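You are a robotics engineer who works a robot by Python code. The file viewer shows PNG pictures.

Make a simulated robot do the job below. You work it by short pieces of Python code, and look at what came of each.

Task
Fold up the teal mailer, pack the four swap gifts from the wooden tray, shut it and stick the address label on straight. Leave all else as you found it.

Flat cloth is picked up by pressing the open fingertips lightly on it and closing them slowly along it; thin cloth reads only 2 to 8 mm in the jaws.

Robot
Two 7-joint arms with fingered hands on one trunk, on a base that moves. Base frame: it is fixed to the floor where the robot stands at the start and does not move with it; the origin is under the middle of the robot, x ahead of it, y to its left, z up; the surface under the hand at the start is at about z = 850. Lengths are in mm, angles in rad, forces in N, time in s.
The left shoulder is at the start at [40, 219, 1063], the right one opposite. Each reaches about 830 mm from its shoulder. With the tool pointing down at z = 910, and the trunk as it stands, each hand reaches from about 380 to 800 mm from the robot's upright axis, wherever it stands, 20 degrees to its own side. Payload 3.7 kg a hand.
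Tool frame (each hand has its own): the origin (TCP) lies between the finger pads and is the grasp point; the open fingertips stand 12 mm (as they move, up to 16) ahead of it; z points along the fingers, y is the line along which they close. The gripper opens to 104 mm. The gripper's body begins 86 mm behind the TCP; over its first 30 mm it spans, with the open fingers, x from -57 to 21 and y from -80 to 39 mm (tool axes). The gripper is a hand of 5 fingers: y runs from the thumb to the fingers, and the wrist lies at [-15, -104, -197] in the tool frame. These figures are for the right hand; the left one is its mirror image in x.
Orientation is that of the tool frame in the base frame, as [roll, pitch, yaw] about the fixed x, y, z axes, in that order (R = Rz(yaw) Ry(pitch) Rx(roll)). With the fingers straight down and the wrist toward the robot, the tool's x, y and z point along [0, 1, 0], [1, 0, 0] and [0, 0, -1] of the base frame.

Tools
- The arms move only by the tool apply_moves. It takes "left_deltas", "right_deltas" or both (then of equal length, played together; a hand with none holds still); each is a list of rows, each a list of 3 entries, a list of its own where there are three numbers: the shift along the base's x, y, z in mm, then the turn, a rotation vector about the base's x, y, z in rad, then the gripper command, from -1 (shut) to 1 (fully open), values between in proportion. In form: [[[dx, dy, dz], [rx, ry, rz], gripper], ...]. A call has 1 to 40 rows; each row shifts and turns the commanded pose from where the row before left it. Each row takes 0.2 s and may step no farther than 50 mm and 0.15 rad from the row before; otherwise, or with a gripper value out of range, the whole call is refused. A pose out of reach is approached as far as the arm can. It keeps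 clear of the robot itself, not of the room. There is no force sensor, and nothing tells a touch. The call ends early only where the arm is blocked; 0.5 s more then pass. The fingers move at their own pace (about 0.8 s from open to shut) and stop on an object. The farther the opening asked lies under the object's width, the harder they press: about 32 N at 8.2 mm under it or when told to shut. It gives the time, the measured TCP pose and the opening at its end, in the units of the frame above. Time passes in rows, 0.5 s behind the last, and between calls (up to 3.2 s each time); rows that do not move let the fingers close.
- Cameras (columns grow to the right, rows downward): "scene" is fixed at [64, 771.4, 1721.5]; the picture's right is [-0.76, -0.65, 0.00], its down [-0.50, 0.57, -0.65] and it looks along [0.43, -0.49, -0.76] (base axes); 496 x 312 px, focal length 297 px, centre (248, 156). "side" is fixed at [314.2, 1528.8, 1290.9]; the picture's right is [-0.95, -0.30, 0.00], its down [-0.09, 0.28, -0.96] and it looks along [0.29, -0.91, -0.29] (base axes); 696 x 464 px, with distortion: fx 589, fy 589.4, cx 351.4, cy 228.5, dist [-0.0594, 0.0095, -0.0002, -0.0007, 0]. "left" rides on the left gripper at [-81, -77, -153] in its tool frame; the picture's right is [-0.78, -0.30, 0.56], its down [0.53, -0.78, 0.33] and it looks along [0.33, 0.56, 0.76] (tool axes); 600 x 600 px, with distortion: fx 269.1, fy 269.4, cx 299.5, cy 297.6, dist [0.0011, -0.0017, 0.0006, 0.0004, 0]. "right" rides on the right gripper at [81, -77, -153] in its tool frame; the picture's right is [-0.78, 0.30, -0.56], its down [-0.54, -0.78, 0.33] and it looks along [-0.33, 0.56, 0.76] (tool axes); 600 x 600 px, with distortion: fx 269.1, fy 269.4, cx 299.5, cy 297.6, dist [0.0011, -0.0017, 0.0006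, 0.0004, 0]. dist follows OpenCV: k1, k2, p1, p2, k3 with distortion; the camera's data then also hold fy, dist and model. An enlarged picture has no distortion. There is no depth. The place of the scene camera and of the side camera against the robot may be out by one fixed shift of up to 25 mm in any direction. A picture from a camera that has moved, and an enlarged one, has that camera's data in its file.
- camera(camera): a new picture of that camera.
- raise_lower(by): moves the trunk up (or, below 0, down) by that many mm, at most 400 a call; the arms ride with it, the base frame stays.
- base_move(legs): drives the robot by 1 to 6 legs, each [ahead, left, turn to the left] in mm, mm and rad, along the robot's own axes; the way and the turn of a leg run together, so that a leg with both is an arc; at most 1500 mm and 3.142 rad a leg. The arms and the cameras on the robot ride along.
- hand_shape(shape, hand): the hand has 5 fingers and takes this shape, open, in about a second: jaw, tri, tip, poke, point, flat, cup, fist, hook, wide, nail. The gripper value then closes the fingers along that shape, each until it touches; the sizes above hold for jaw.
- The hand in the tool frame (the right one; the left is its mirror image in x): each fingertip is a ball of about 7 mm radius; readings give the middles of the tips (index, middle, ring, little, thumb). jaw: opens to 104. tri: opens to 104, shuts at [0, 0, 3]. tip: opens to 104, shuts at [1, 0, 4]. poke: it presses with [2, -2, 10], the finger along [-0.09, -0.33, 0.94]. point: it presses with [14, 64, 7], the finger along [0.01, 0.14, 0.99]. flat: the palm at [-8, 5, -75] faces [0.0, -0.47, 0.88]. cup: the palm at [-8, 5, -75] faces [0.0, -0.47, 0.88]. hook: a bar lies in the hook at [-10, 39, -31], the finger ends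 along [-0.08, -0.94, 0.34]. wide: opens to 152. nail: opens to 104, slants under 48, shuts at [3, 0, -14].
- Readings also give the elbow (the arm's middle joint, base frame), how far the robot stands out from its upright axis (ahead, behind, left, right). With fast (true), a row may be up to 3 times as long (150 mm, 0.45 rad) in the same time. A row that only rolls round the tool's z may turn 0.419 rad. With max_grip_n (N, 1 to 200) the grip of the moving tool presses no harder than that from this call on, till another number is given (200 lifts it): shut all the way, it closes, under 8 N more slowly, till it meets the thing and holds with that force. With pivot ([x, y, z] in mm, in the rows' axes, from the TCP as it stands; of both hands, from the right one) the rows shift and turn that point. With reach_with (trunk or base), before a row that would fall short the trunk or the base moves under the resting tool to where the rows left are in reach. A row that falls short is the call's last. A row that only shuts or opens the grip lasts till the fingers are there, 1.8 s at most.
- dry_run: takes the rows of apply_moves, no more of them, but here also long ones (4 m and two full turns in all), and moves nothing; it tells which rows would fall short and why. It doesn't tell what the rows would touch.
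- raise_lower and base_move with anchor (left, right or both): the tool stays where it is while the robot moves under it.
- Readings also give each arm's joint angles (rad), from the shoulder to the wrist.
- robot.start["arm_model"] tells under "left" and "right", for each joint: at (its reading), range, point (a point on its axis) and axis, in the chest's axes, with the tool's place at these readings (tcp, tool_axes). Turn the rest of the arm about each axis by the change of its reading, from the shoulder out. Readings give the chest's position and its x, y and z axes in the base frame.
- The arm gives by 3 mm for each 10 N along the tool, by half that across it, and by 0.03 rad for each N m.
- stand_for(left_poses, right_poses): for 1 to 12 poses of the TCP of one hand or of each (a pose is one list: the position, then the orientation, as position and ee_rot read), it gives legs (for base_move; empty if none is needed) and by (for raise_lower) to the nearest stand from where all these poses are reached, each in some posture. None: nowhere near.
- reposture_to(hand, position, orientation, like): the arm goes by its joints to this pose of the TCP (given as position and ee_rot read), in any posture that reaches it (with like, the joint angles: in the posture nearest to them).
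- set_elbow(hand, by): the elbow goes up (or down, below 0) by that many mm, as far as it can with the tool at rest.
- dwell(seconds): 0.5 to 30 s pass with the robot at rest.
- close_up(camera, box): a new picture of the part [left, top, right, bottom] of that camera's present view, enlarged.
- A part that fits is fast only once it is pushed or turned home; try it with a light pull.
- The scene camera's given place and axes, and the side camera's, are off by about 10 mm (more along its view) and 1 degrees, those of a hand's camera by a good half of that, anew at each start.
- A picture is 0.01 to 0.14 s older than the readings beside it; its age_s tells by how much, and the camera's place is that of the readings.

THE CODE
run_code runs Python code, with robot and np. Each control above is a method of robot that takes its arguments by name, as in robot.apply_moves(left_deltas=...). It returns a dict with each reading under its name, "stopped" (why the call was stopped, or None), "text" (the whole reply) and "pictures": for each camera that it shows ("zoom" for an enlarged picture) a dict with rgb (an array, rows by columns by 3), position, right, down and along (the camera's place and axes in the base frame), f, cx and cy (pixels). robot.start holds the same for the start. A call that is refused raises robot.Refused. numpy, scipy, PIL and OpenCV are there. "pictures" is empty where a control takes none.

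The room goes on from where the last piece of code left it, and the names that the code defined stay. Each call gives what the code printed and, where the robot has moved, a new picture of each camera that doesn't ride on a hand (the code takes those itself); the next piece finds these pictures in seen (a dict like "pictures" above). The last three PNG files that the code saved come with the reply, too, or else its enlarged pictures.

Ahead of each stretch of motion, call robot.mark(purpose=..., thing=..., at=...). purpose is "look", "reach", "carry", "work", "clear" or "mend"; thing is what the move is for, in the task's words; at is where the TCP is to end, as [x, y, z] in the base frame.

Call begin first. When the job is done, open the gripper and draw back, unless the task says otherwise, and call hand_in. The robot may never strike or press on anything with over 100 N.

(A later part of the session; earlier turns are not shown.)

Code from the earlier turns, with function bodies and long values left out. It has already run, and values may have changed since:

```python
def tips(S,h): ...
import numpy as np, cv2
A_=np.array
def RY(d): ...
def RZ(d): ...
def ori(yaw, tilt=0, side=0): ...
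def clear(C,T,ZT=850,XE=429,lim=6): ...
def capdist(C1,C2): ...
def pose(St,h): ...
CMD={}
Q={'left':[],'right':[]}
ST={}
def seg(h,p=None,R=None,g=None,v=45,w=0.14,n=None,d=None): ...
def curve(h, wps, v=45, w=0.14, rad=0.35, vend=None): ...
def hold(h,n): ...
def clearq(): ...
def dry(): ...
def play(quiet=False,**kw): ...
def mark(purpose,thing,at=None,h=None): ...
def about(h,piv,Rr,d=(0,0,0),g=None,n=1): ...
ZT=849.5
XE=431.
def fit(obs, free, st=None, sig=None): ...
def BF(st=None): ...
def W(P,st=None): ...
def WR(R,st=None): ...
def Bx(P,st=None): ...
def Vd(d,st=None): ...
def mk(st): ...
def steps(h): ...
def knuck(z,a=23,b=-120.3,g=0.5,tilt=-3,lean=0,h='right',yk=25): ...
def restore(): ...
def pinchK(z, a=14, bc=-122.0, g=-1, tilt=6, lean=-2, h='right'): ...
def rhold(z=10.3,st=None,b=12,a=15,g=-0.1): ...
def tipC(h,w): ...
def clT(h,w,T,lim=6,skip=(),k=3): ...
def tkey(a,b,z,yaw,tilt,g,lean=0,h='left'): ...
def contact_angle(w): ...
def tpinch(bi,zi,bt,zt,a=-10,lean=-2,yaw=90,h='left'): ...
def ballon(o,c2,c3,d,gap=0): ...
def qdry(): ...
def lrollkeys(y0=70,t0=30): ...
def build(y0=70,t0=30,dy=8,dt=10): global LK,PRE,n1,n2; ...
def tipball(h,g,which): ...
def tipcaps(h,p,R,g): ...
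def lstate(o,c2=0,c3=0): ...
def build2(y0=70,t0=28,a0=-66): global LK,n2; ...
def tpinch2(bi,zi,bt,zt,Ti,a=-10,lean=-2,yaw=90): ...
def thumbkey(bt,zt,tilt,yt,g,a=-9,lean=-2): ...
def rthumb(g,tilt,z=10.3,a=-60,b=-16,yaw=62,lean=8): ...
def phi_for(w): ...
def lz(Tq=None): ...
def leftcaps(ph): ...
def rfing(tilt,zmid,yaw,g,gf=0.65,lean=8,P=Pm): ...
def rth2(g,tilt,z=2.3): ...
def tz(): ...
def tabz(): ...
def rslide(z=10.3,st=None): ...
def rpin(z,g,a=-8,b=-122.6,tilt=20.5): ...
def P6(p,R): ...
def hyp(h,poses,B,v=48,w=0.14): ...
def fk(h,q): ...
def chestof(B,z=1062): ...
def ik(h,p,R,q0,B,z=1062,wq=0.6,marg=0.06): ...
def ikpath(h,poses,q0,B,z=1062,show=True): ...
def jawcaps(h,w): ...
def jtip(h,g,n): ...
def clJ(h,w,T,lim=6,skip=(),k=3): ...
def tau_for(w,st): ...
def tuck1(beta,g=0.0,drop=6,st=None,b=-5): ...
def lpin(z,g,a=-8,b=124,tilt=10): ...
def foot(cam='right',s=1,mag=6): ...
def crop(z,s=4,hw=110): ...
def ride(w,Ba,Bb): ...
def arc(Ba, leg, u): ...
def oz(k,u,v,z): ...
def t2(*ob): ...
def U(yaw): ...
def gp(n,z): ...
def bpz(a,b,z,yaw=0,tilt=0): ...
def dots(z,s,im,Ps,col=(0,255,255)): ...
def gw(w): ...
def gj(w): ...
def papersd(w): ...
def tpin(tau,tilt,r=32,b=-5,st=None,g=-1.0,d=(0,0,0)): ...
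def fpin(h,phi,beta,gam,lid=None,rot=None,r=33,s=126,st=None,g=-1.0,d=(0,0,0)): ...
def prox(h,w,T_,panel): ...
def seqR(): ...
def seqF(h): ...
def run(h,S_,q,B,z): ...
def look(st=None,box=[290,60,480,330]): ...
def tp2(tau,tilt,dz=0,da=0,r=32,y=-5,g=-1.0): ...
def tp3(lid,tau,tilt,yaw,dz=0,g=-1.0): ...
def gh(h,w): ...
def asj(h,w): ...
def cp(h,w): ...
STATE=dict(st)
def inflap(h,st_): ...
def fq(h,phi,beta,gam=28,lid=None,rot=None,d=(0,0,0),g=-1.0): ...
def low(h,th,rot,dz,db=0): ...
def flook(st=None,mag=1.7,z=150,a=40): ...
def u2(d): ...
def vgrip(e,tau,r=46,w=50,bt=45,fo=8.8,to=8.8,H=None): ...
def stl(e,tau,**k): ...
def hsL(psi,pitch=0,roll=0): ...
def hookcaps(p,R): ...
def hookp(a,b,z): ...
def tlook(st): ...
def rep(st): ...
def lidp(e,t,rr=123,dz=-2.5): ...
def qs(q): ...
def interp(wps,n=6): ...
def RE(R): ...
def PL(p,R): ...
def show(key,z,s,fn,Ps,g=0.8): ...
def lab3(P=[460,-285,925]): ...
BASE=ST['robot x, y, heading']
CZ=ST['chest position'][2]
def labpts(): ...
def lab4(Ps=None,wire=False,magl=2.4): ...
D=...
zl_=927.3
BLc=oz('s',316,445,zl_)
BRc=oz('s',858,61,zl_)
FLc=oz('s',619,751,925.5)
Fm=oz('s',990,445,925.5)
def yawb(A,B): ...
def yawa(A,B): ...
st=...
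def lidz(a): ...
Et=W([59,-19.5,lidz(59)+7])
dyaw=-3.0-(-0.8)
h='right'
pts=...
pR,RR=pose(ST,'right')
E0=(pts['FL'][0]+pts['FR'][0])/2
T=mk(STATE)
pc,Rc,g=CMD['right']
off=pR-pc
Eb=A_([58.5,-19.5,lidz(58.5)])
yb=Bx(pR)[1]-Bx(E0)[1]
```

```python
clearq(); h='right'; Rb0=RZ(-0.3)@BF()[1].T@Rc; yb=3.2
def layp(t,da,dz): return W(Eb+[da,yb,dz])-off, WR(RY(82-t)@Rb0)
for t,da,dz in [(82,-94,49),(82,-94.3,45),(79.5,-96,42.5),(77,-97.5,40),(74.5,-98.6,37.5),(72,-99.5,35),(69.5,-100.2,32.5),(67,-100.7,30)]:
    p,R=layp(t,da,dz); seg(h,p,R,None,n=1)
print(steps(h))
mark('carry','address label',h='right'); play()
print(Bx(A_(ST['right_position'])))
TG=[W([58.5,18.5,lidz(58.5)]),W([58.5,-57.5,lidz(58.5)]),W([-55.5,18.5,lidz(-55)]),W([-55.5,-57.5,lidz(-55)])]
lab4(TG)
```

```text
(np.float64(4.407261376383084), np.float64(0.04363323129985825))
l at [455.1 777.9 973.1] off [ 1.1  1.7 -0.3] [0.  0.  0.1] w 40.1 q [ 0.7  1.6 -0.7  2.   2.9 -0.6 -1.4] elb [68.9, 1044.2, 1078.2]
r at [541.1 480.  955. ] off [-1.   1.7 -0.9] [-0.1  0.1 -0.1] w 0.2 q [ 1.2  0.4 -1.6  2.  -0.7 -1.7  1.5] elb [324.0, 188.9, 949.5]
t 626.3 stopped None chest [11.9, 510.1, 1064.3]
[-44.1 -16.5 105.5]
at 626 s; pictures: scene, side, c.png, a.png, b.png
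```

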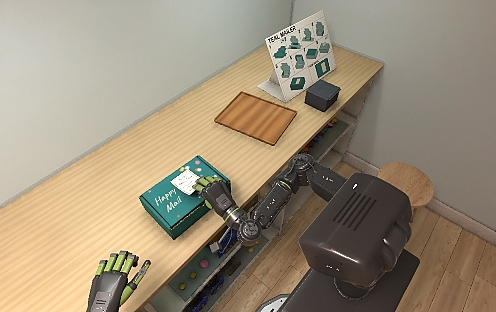

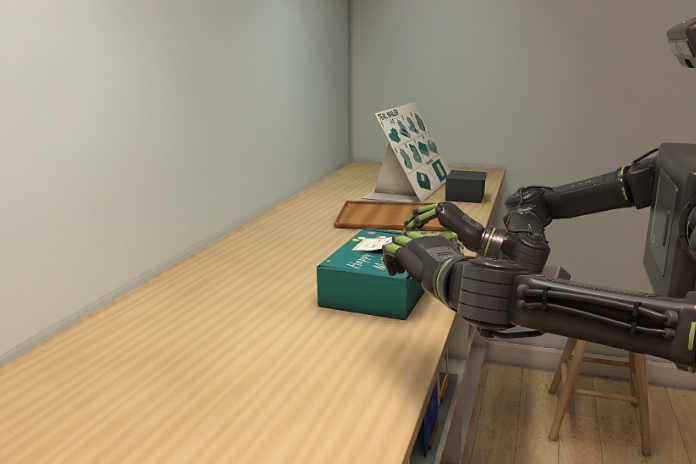

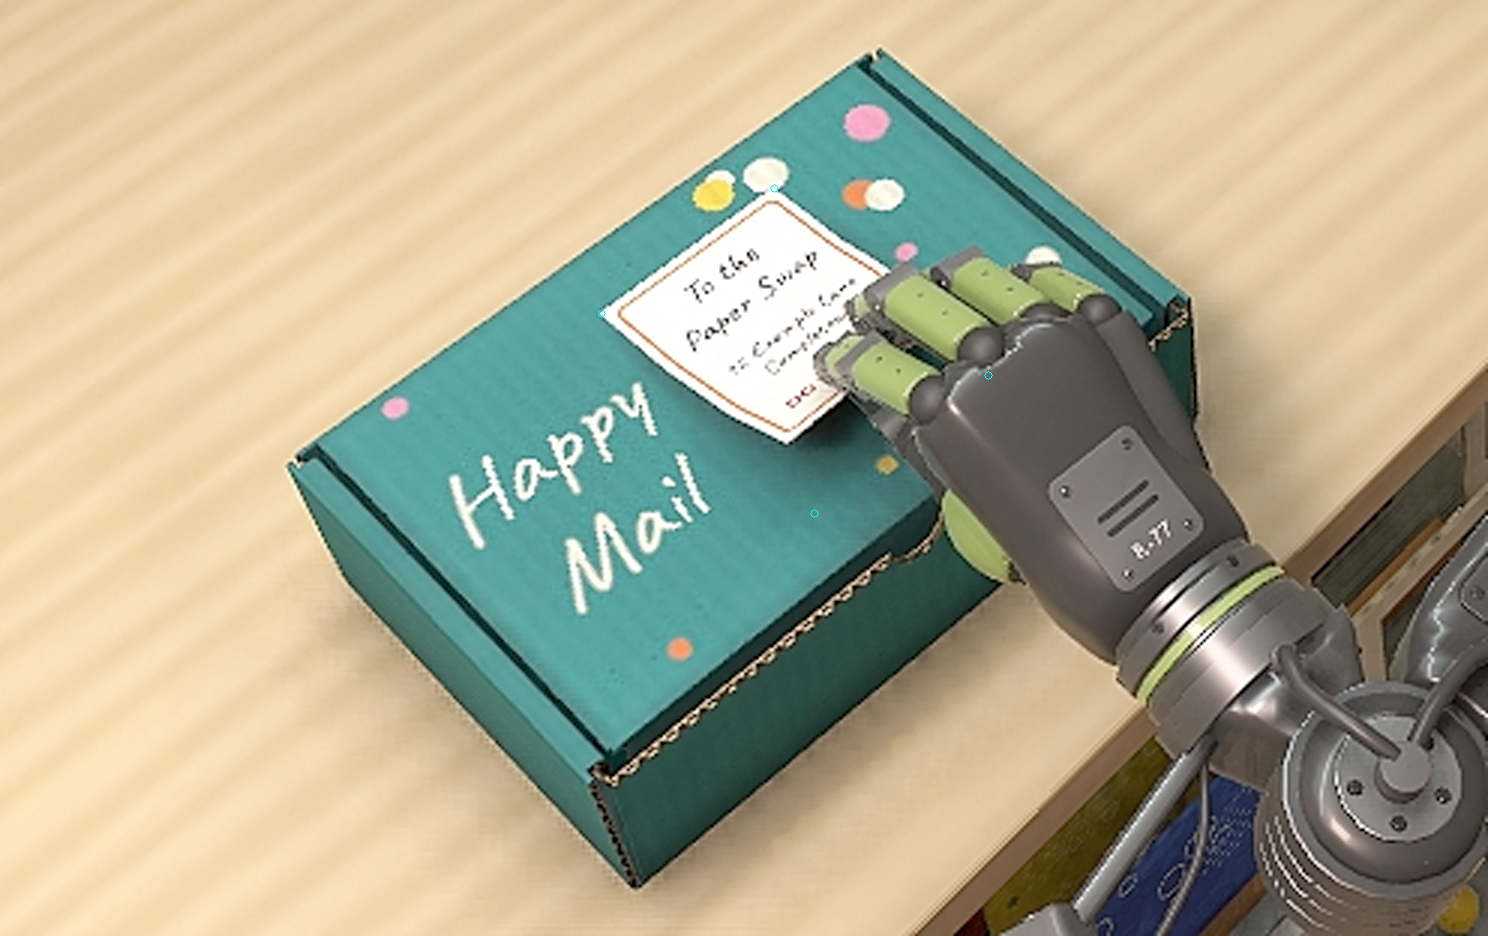

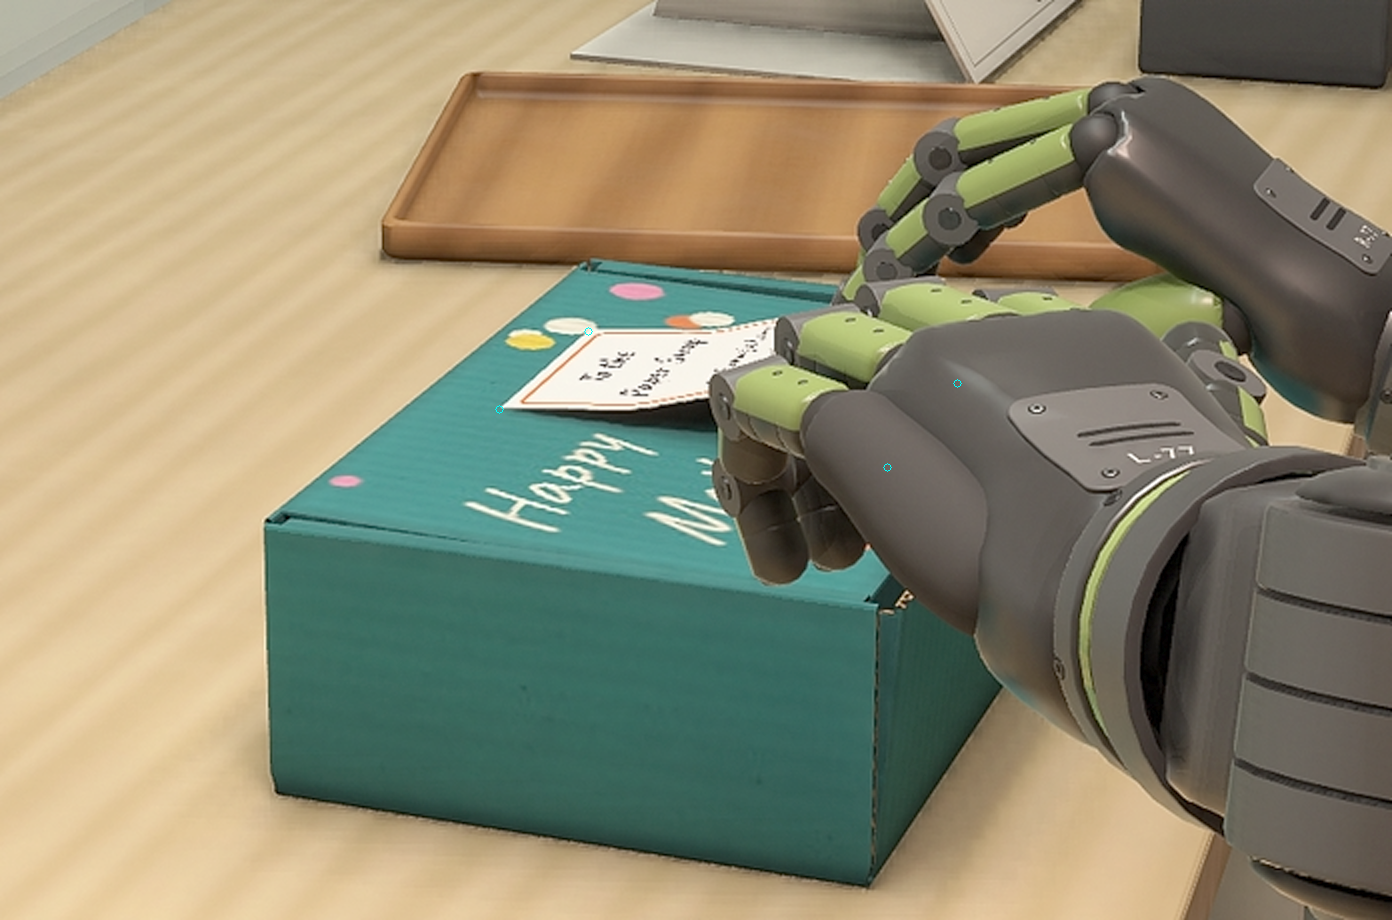

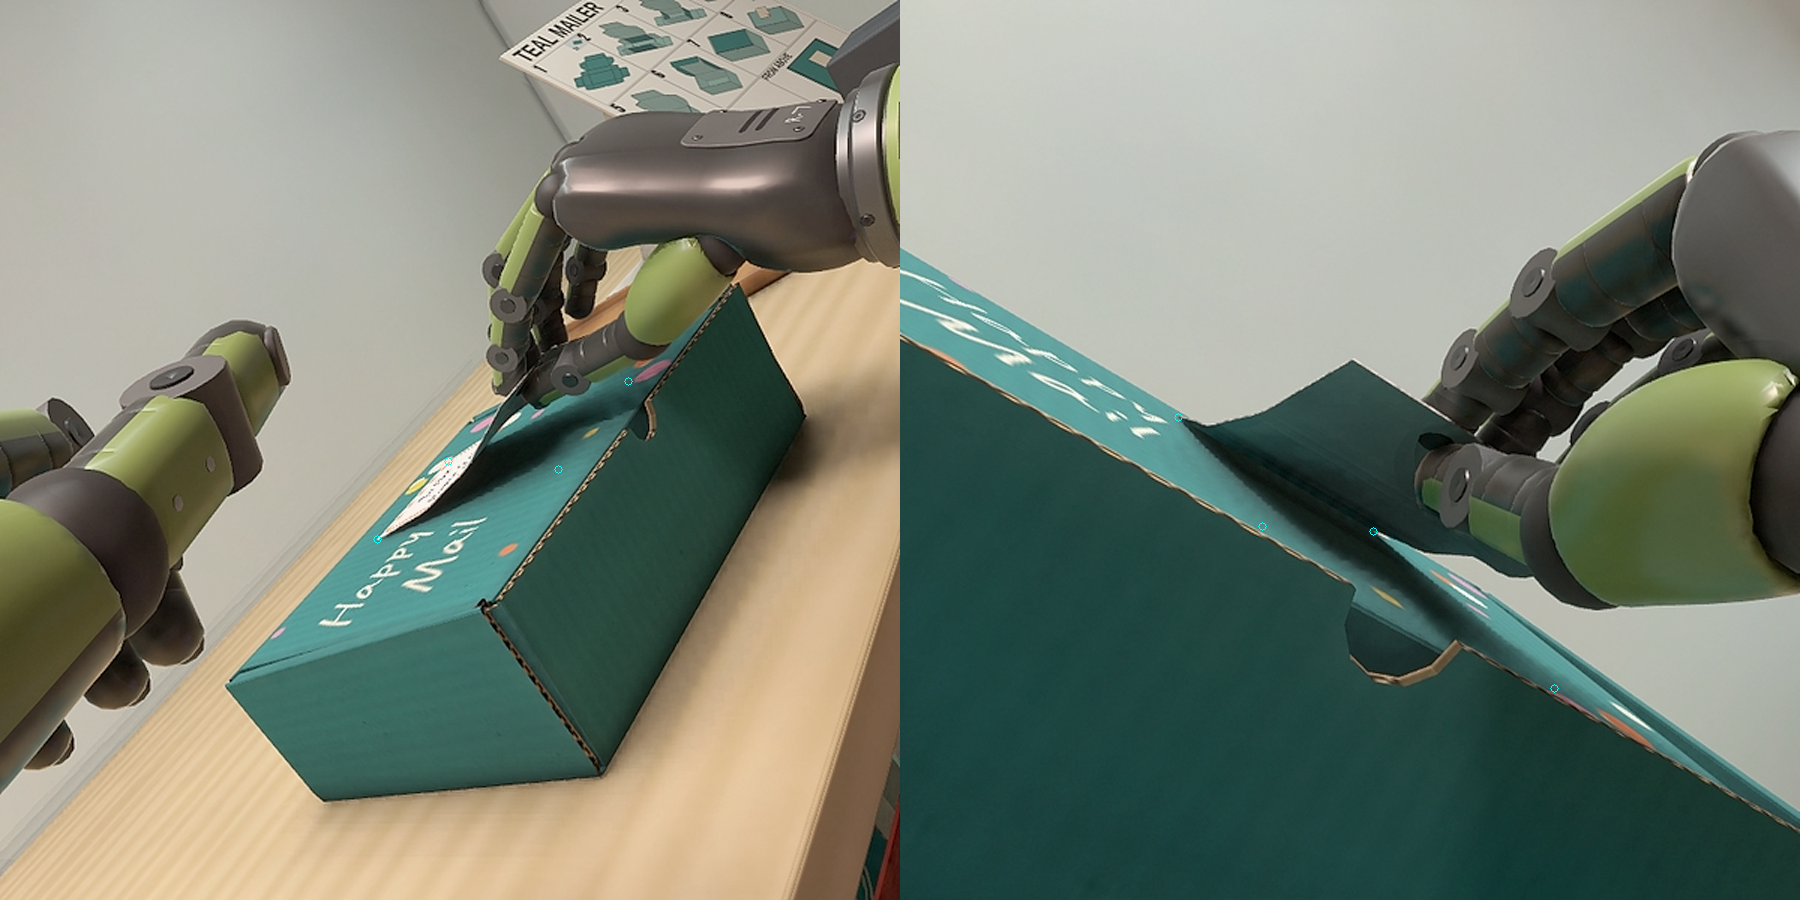

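```python
HT=A_(ST['left_fingertips']); T=mk(STATE)
def lp(a,b,dz,yaw=-72,tilt=40,side=0):
    R=ori(yaw,tilt,side); return W(A_([a,b,lidz(a)+7.5+dz])-R@HT[1]),WR(R),1.0
for t in (35,40,45):
    w_=lp(46,-12,0,tilt=t); print(t,Bx(w_[0]+HT@w_[1].T).ravel())
clearq(); h='left'
curve(h,[lp(10,150,62,yaw=-64),lp(52,50,32),lp(50,-8,12)],v=36,w=0.1,vend=10)
print(len(Q[h]),steps(h),qdry())
CR=jawcaps('right',(*pose(ST,'right'),-1)); q=A_(ST['left_joint angles'])
for w_ in Q[h]+[lp(50,-8,-3),lp(46,-8,-3)]:
    q,er=ik(h,w_[0],w_[1],q,BASE,CZ); C=hookcaps(w_[0],w_[1]); print(Bx(w_[0]),qs(q),round(er),[(round(float(a),1),b,c) for a,b,c in clear(C,T,ZT,XE,lim=18) if b not in('index','middle','ring','little')][:2],capdist(C,CR))
```

```text
35 [ 26.2 -10.3  87.8  46.  -12.   84.4  60.9   1.7  86.1  73.   22.6  91.4 -13.2 -22.5 117.6]
40 [ 26.1 -10.   87.1  46.  -12.   84.4  60.8   1.8  85.3  72.9  23.1  89.2 -14.  -19.8 116.7]
45 [ 26.1  -9.9  86.4  46.  -12.   84.4  60.8   1.9  84.6  72.8  23.4  87.  -14.9 -17.1 115.6]
11 (np.float64(34.7607410267417), np.float64(0.043950914946285495)) every row is in reach
[-119.5  253.1  121.9] [ 0.37  1.32 -0.22  1.9   2.34 -0.74 -0.95] 0 [] (np.float64(150.3), 'thumb', 'cam')
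[-92.3 231.5 120. ] [ 0.53  1.08 -0.24  1.82  2.08 -0.91 -0.79] 0 [] (np.float64(147.0), 'thumb', 'cam')
[-65.2 209.8 118. ] [ 0.65  0.91 -0.27  1.72  1.95 -1.02 -0.76] 0 [] (np.float64(149.7), 'thumb', 'cam')
[-38.1 188.2 116. ] [ 0.75  0.77 -0.31  1.6   1.87 -1.1  -0.78] 0 [] (np.float64(140.2), 'thumb', 'indexM')
[-13.7 163.8 112.2] [ 0.83  0.66 -0.34  1.49  1.82 -1.15 -0.83] 0 [] (np.float64(125.3), 'thumb', 'indexP')
[  4.5 135.1 105. ] [ 0.89  0.56 -0.38  1.39  1.79 -1.17 -0.88] 0 [] (np.float64(101.3), 'thumb', 'indexP')
[ 18.4 104.6  96.1] [ 0.93  0.47 -0.41  1.29  1.77 -1.19 -0.93] 0 [] (np.float64(77.6), 'thumb', 'indexD')
[31.3 73.7 86.8] [ 0.97  0.39 -0.44  1.19  1.75 -1.2  -0.99] 0 [] (np.float64(54.4), 'thumb', 'indexD')
[34.4 42.  76.3] [ 0.97  0.33 -0.47  1.17  1.72 -1.16 -1.  ] 0 [] (np.float64(31.2), 'thumb', 'indexD')
[33.6 21.2 69.1] [ 0.96  0.29 -0.49  1.18  1.69 -1.12 -0.99] 0 [] (np.float64(18.9), 'thumb', 'index')
[33.2  9.6 65.1] [ 0.96  0.28 -0.5   1.18  1.68 -1.1  -0.98] 0 [] (np.float64(14.6), 'thumb', 'index')
[33.2  9.6 50.1] [ 0.93  0.27 -0.5   1.16  1.69 -1.1  -1.02] 0 [(10.2, 'heel', 'spL'), (11.1, 'ringD', 'lid')] (np.float64(9.3), 'thumb', 'index')
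[29.2  9.6 50. ] [ 0.92  0.28 -0.5   1.19  1.68 -1.09 -1.01] 0 [(10.1, 'heel', 'spL'), (11.1, 'ringD', 'lid')] (np.float64(5.4), 'thumb', 'index')
at 626 s; pictures: scene, side
```

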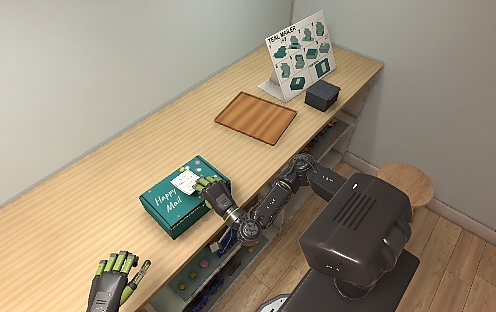

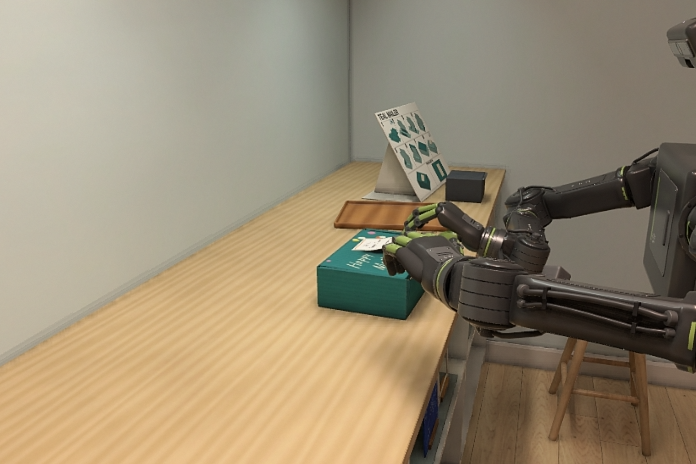

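```python
for sd in (-4,4):
    w_=lp(51,-10,0,side=sd); print(sd,Bx(w_[0]+HT@w_[1].T)[:,2])
zs_=[Bx(lp(51,-10,0,side=sd)[0]+HT@lp(51,-10,0,side=sd)[1].T)[0,2] for sd in (-4,4)]; SD=(-4,4)[int(np.argmin(zs_))]
clearq(); curve(h,[lp(10,150,62,yaw=-64),lp(53,50,32,side=SD),lp(51,-10,9,side=SD)],v=36,w=0.1,vend=10)
print(SD,steps(h),min(capdist(hookcaps(w_[0],w_[1]),CR)[0] for w_ in Q[h]+[lp(51,-10,-4,side=SD)]))
mark('reach','address label',h='left'); play()
print(Bx(tips(ST,'left')),Bx(tips(ST,'right'))[:2])
lab4(TG,magl=1.3)
```

```text
-4 [ 88.2  84.6  84.5  87.4 120. ]
4 [ 86.3  84.6  86.4  91.3 113.6]
4 (np.float64(35.12839190839815), np.float64(0.04118842880561294)) 8.0
l at [622.1 500.  911.3] off [0.7 0.3 0.2] [ 0.   0.3 -0.2] w 40.1 q [ 1.1  0.5 -1.   1.3  2.1 -0.8 -1.1] elb [323.9, 854.5, 950.1]
r at [541.6 479.6 955.2] off [-0.5  1.3 -0.7] [-0.  -0.   0.1] w 0.2 q [ 1.2  0.4 -1.6  2.  -0.7 -1.7  1.5] elb [324.9, 189.2, 950.3]
t 629.7 stopped None chest [14.4, 508.8, 1063.9]
[[ 31.7  -8.6  95.5]
 [ 51.8  -9.7  93.7]
 [ 66.    4.7  95.5]
 [ 76.9  26.4 100.3]
 [ -9.3 -20.6 123. ]] [[-37.5 -11.1 110. ]
 [-38.2 -27.5 110.2]]
at 630 s; pictures: scene, side, c.png, a.png, b.png
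```

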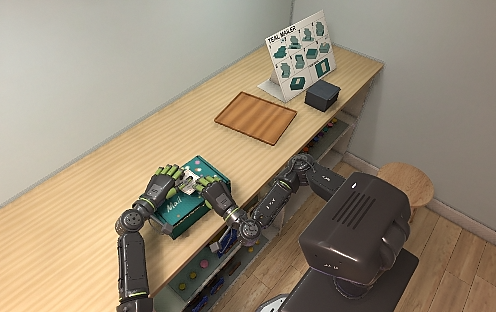

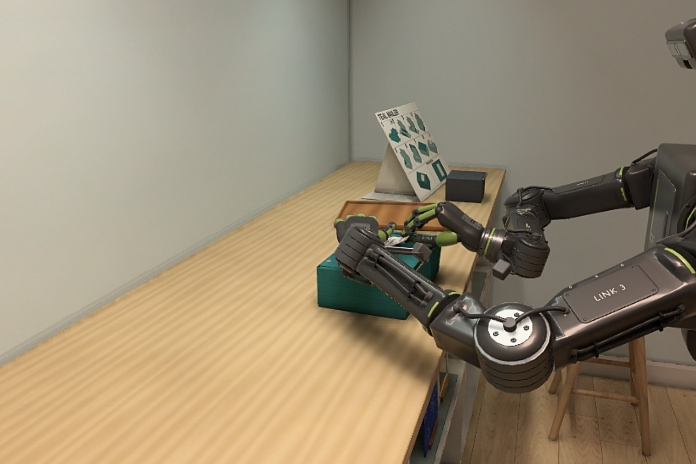

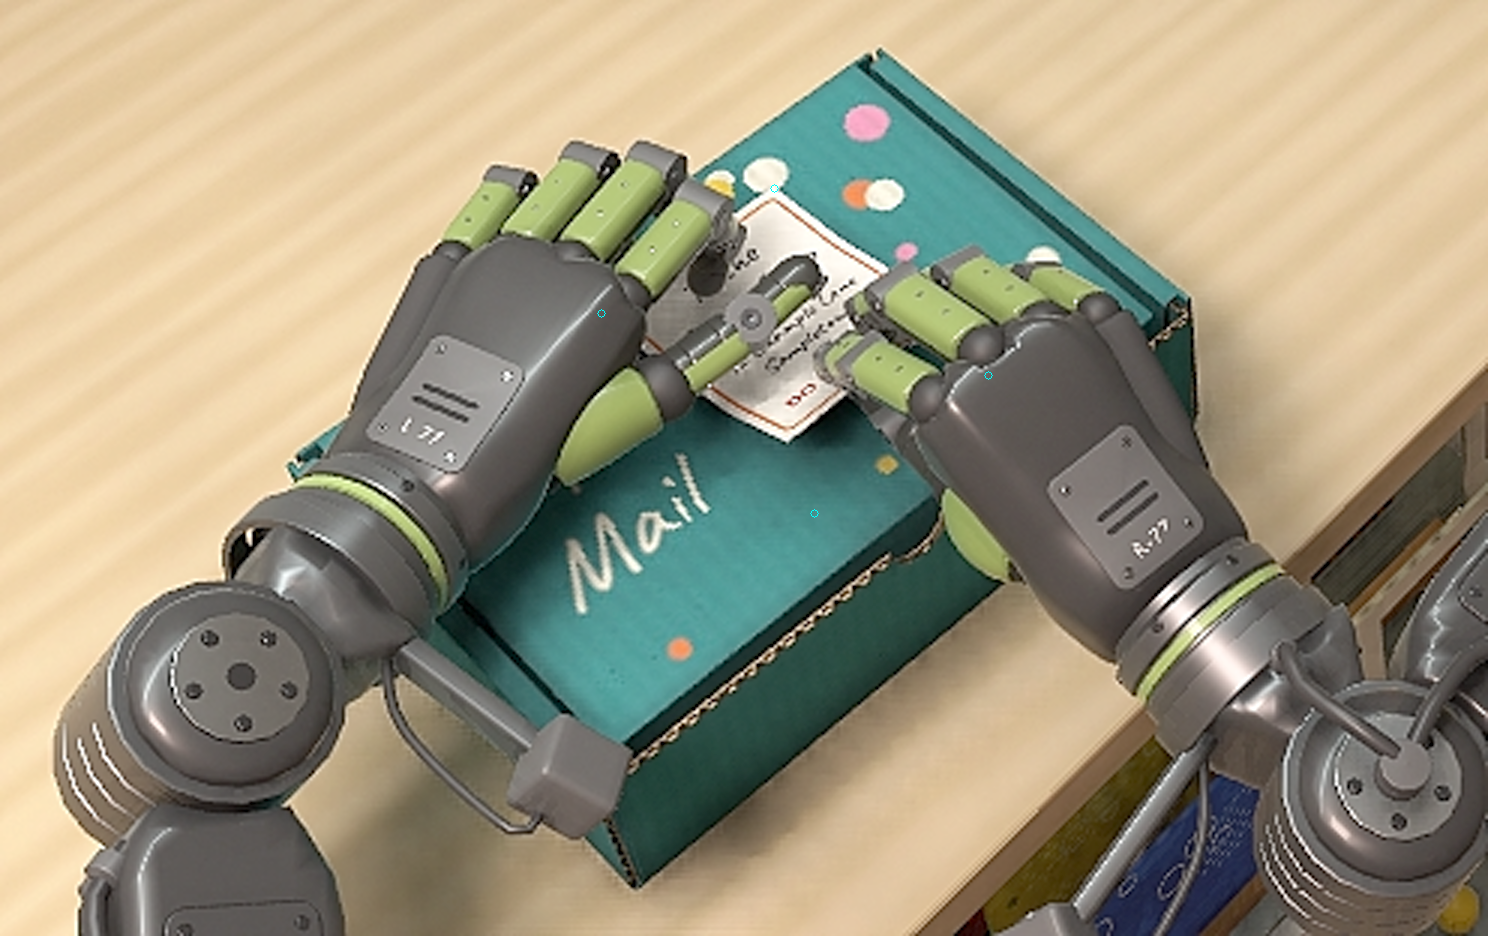

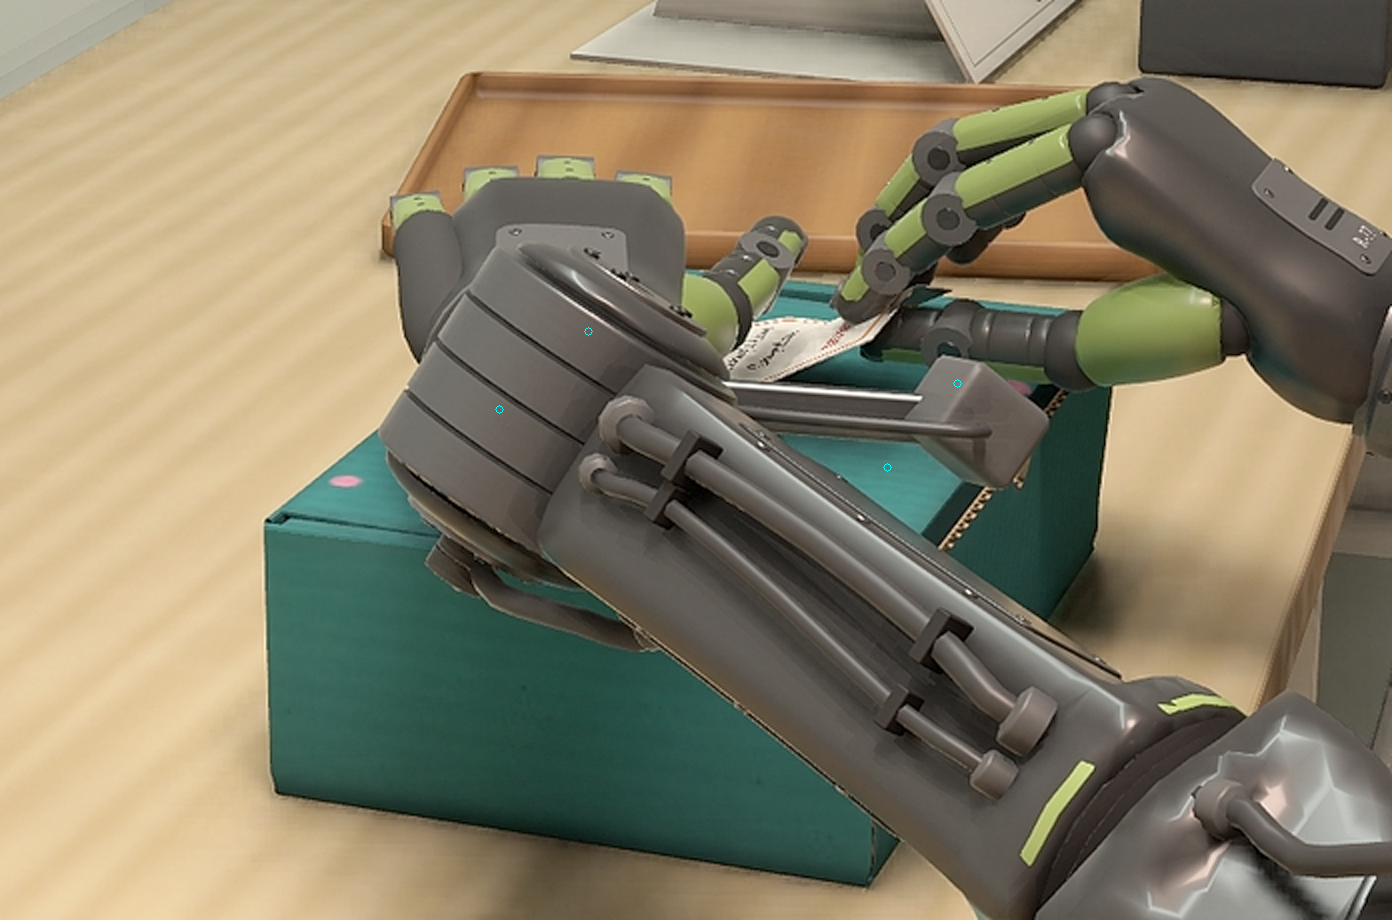

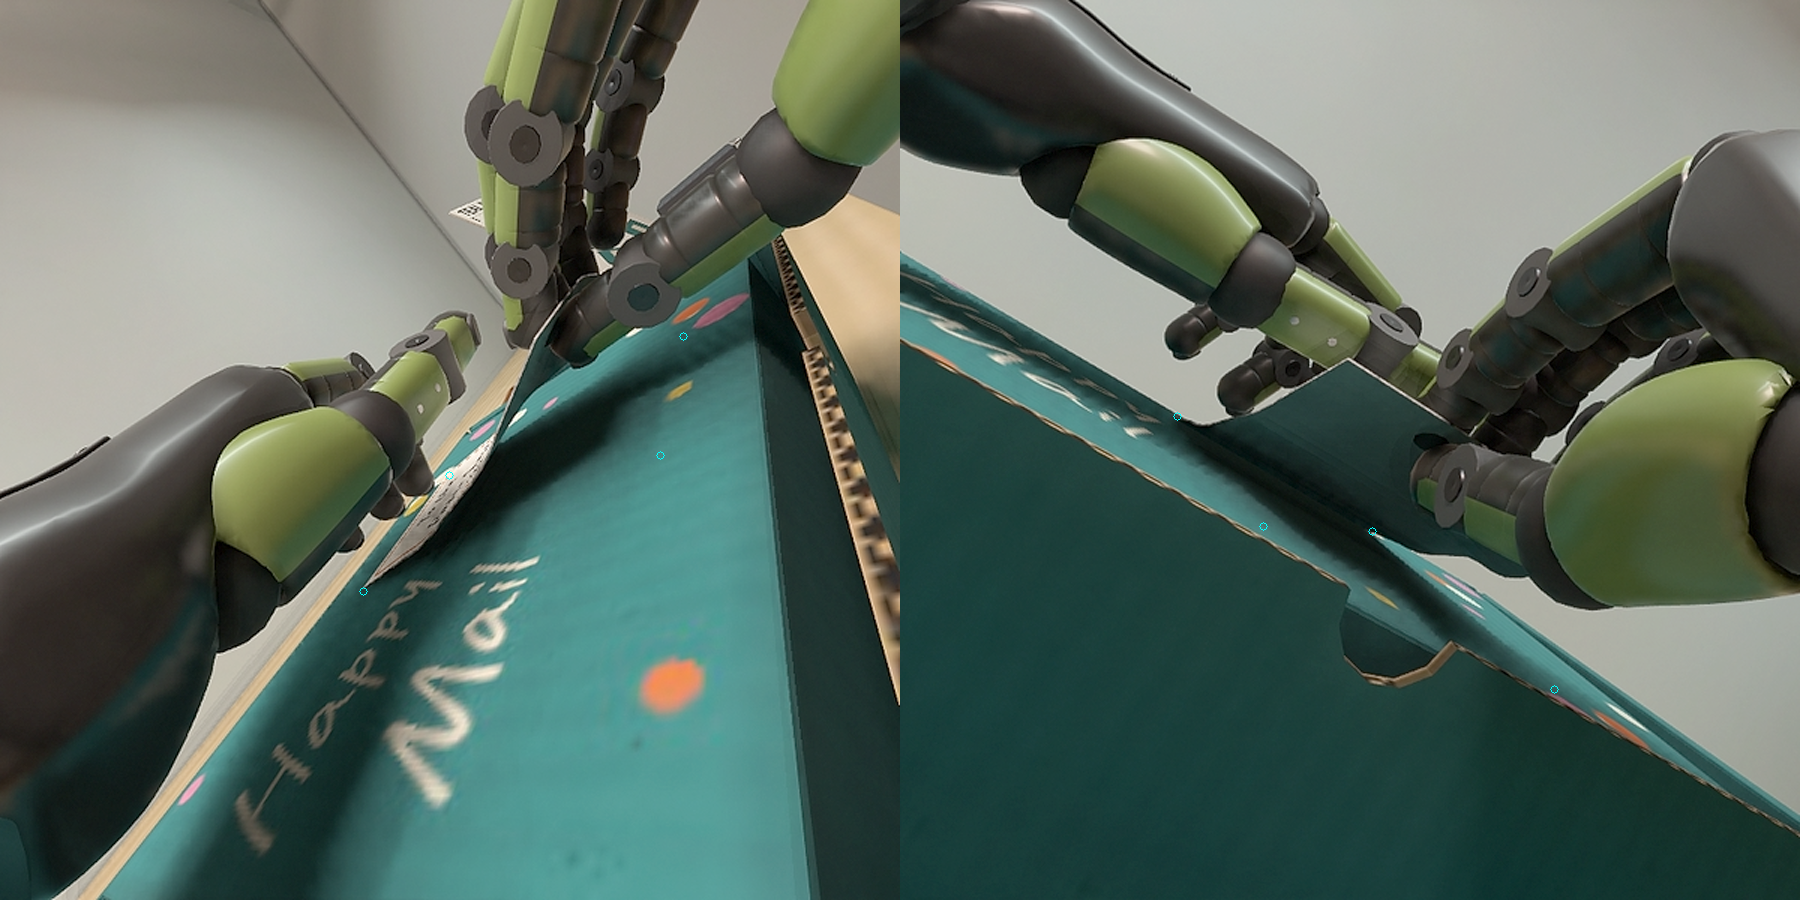

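```python
clearq(); h='left'
for dz in (4,0.5,-2,-4.5): w_=lp(50.5,-10,dz,side=SD); seg(h,w_[0],w_[1],None,n=1)
hold(h,1)
p,R,g=CMD['right']; seg('right',p+Vd([1,0,0]),R,None,n=3)
mark('work','address label',h='left'); play()
print(Bx(tips(ST,'left')),ST['left_fingertips'],Bx(tips(ST,'right'))[:2])
lab4(TG,magl=1.6)
```

```text
l at [620.8 500.1 901.9] off [-0.1  0.4  4.3] [-0.5 -0.1 -0. ] w 40.1 q [ 1.1  0.5 -1.   1.2  2.1 -0.8 -1.1] elb [320.5, 849.9, 937.7]
r at [542.3 479.7 956.8] off [-0.8  1.5  0.9] [-0.  -0.   0.1] w 0.2 q [ 1.2  0.4 -1.6  2.  -0.7 -1.7  1.5] elb [324.9, 189.2, 950.3]
t 631.2 stopped None chest [12.3, 508.7, 1065.9]
[[ 30.2  -8.3  86.2]
 [ 50.1 -10.5  86.5]
 [ 64.4   5.1  86.4]
 [ 75.2  26.8  91.1]
 [-11.  -20.1 113.5]] [[-7.8, 32.6, -17.2], [10.0, 39.0, -10.8], [28.9, 31.0, -16.2], [46.9, 20.9, -29.8], [-49.0, 49.2, -41.9]] [[-36.8 -11.  111.6]
 [-37.6 -27.7 112.8]]
at 631 s; pictures: scene, side, c.png, a.png, b.png
```

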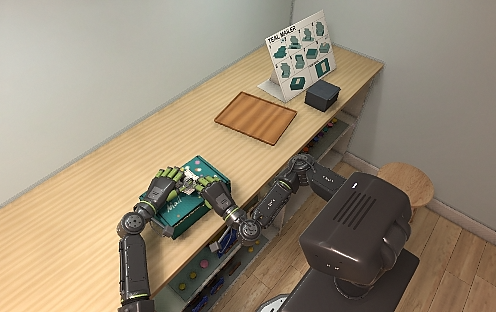

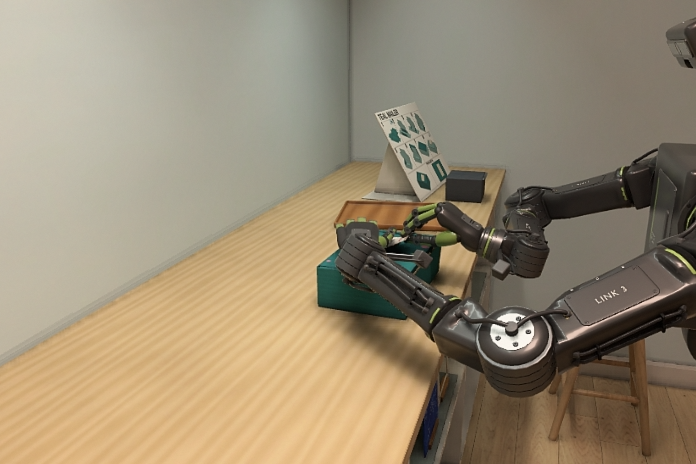

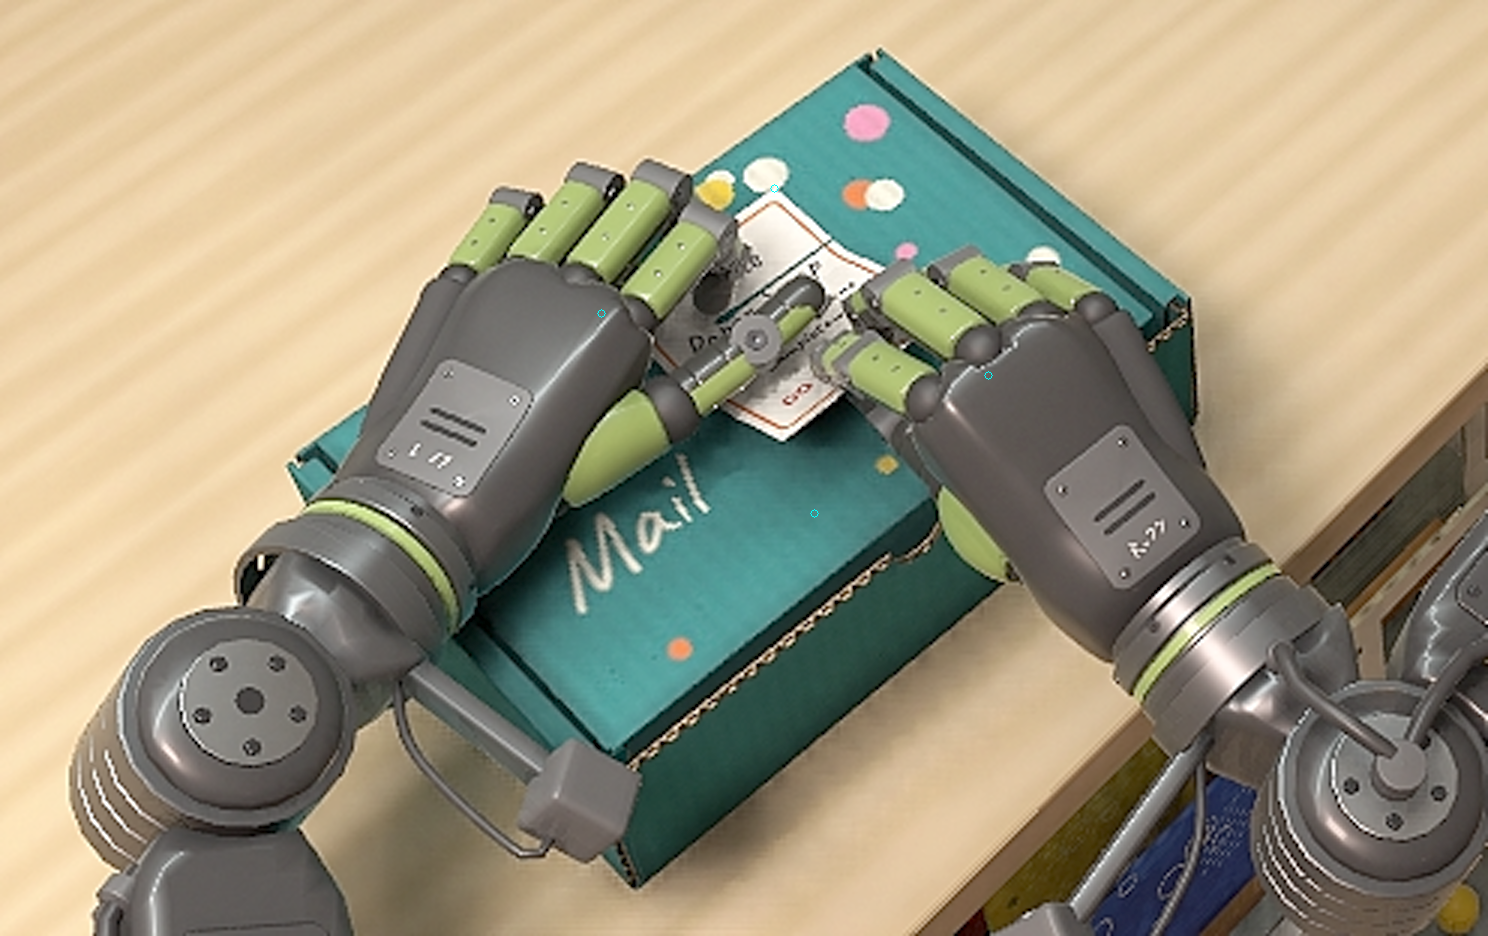

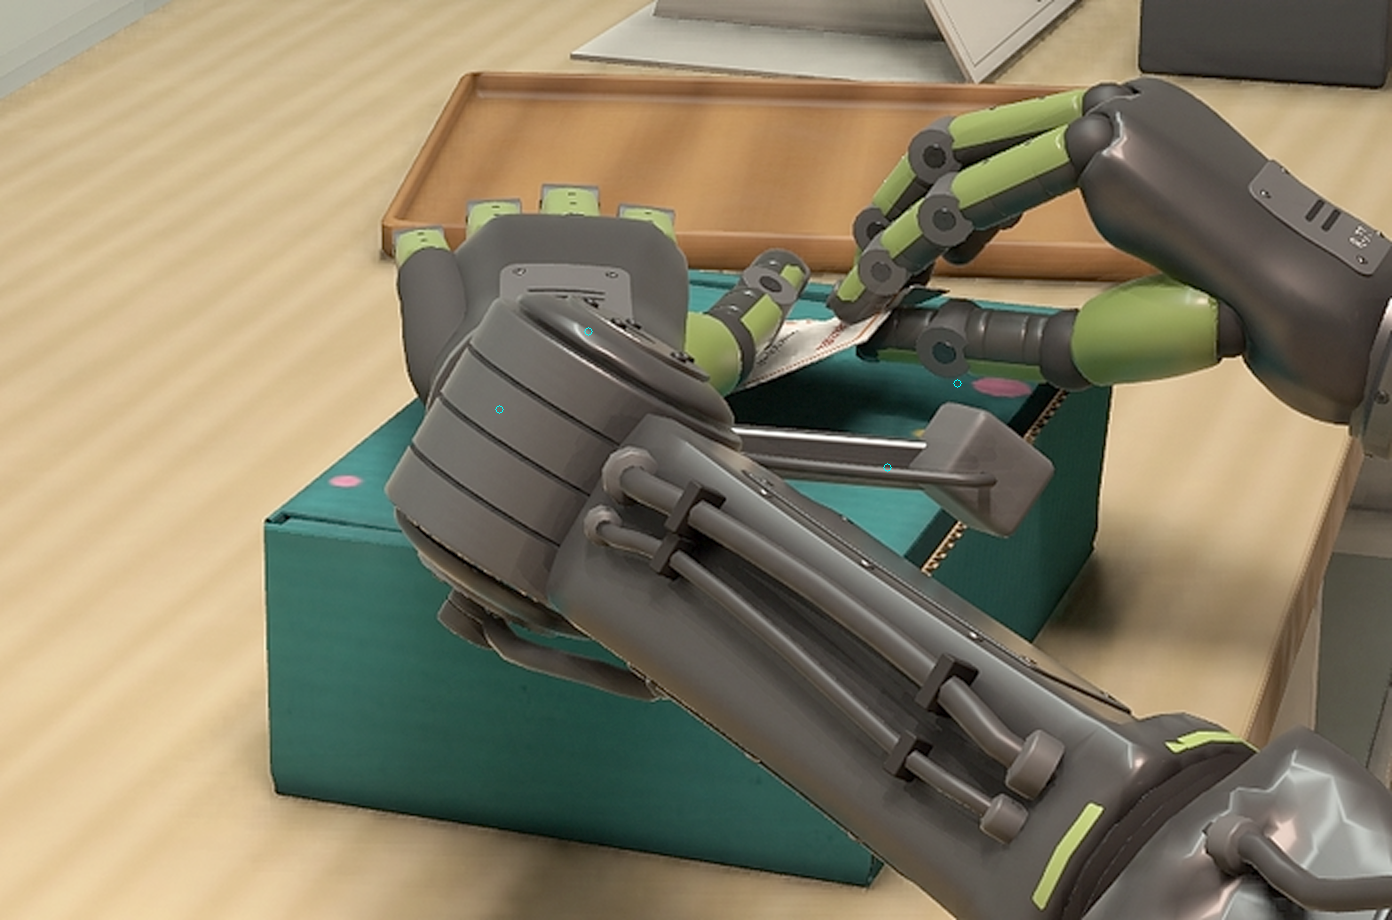

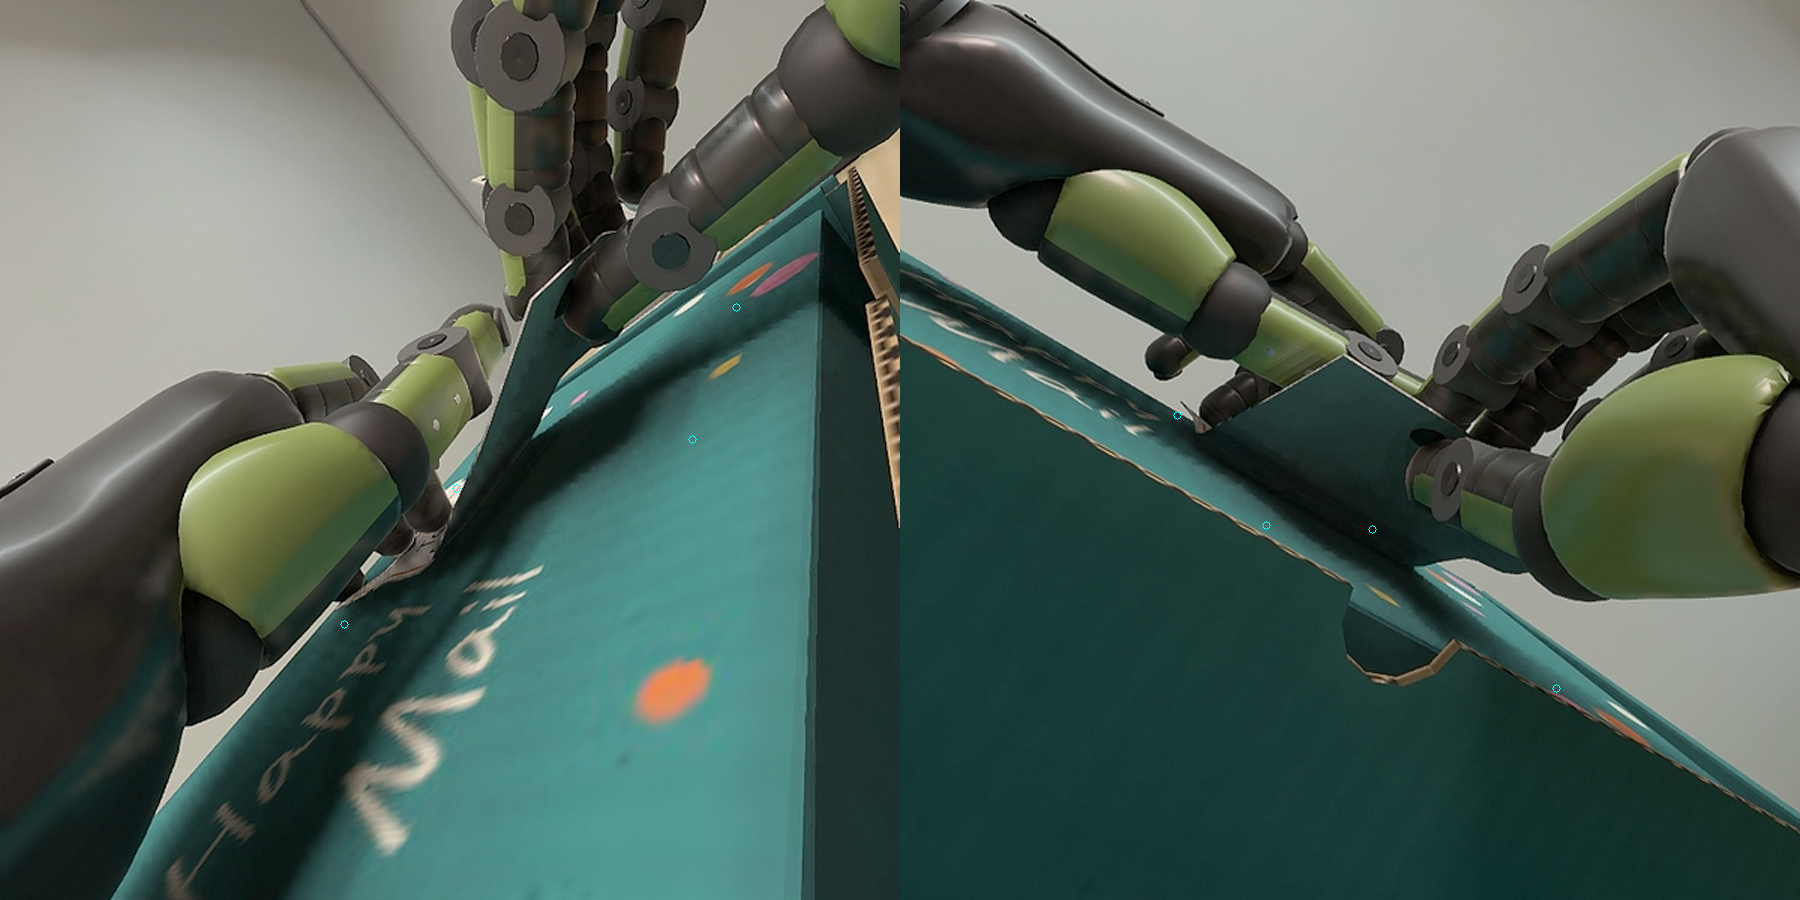

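```python
clearq(); h='right'; p,R,g=CMD[h]
seg(h,p+[0,0,0.5],R,gw(13),n=2); hold(h,1)
curve(h,[(p+Vd([-20,0,0.5]),R,gw(14)),(p+Vd([-48,-2,4]),R,gw(18)),(p+Vd([-78,-12,20]),R,gw(30))],v=16,vend=12)
print(steps(h),qdry(),min(clJ(h,asj(h,w_),T,lim=40,k=1) or [(99,)] for w_ in Q[h]))
mark('clear','address label',h='right'); play()
print(Bx(tips(ST,'left'))[:3])
lab4(TG,magl=1.6)
```

```text
(np.float64(14.107110265853214), np.float64(0.0)) every row is in reach [(1.4, 'thumbD', 'front')]
l at [620.8 500.5 903.5] off [-0.1  0.8  5.9] [-0.5 -0.3 -0.2] w 40.1 q [ 1.1  0.5 -1.   1.2  2.1 -0.8 -1.1] elb [320.9, 850.5, 942.2]
r at [465.3 471.7 977.4] off [0.7 1.4 1.5] [-0.  -0.   0.1] w 31.0 q [ 0.9  0.3 -1.4  2.3 -0.9 -1.8  1.2] elb [286.8, 200.7, 876.6]
t 635.1 stopped None chest [10.8, 510.2, 1063.2]
[[30.  -7.9 87.8]
 [50.1 -7.7 86.6]
 [64.3  5.4 88. ]]
at 635 s; pictures: scene, side, c.png, a.png, b.png
```

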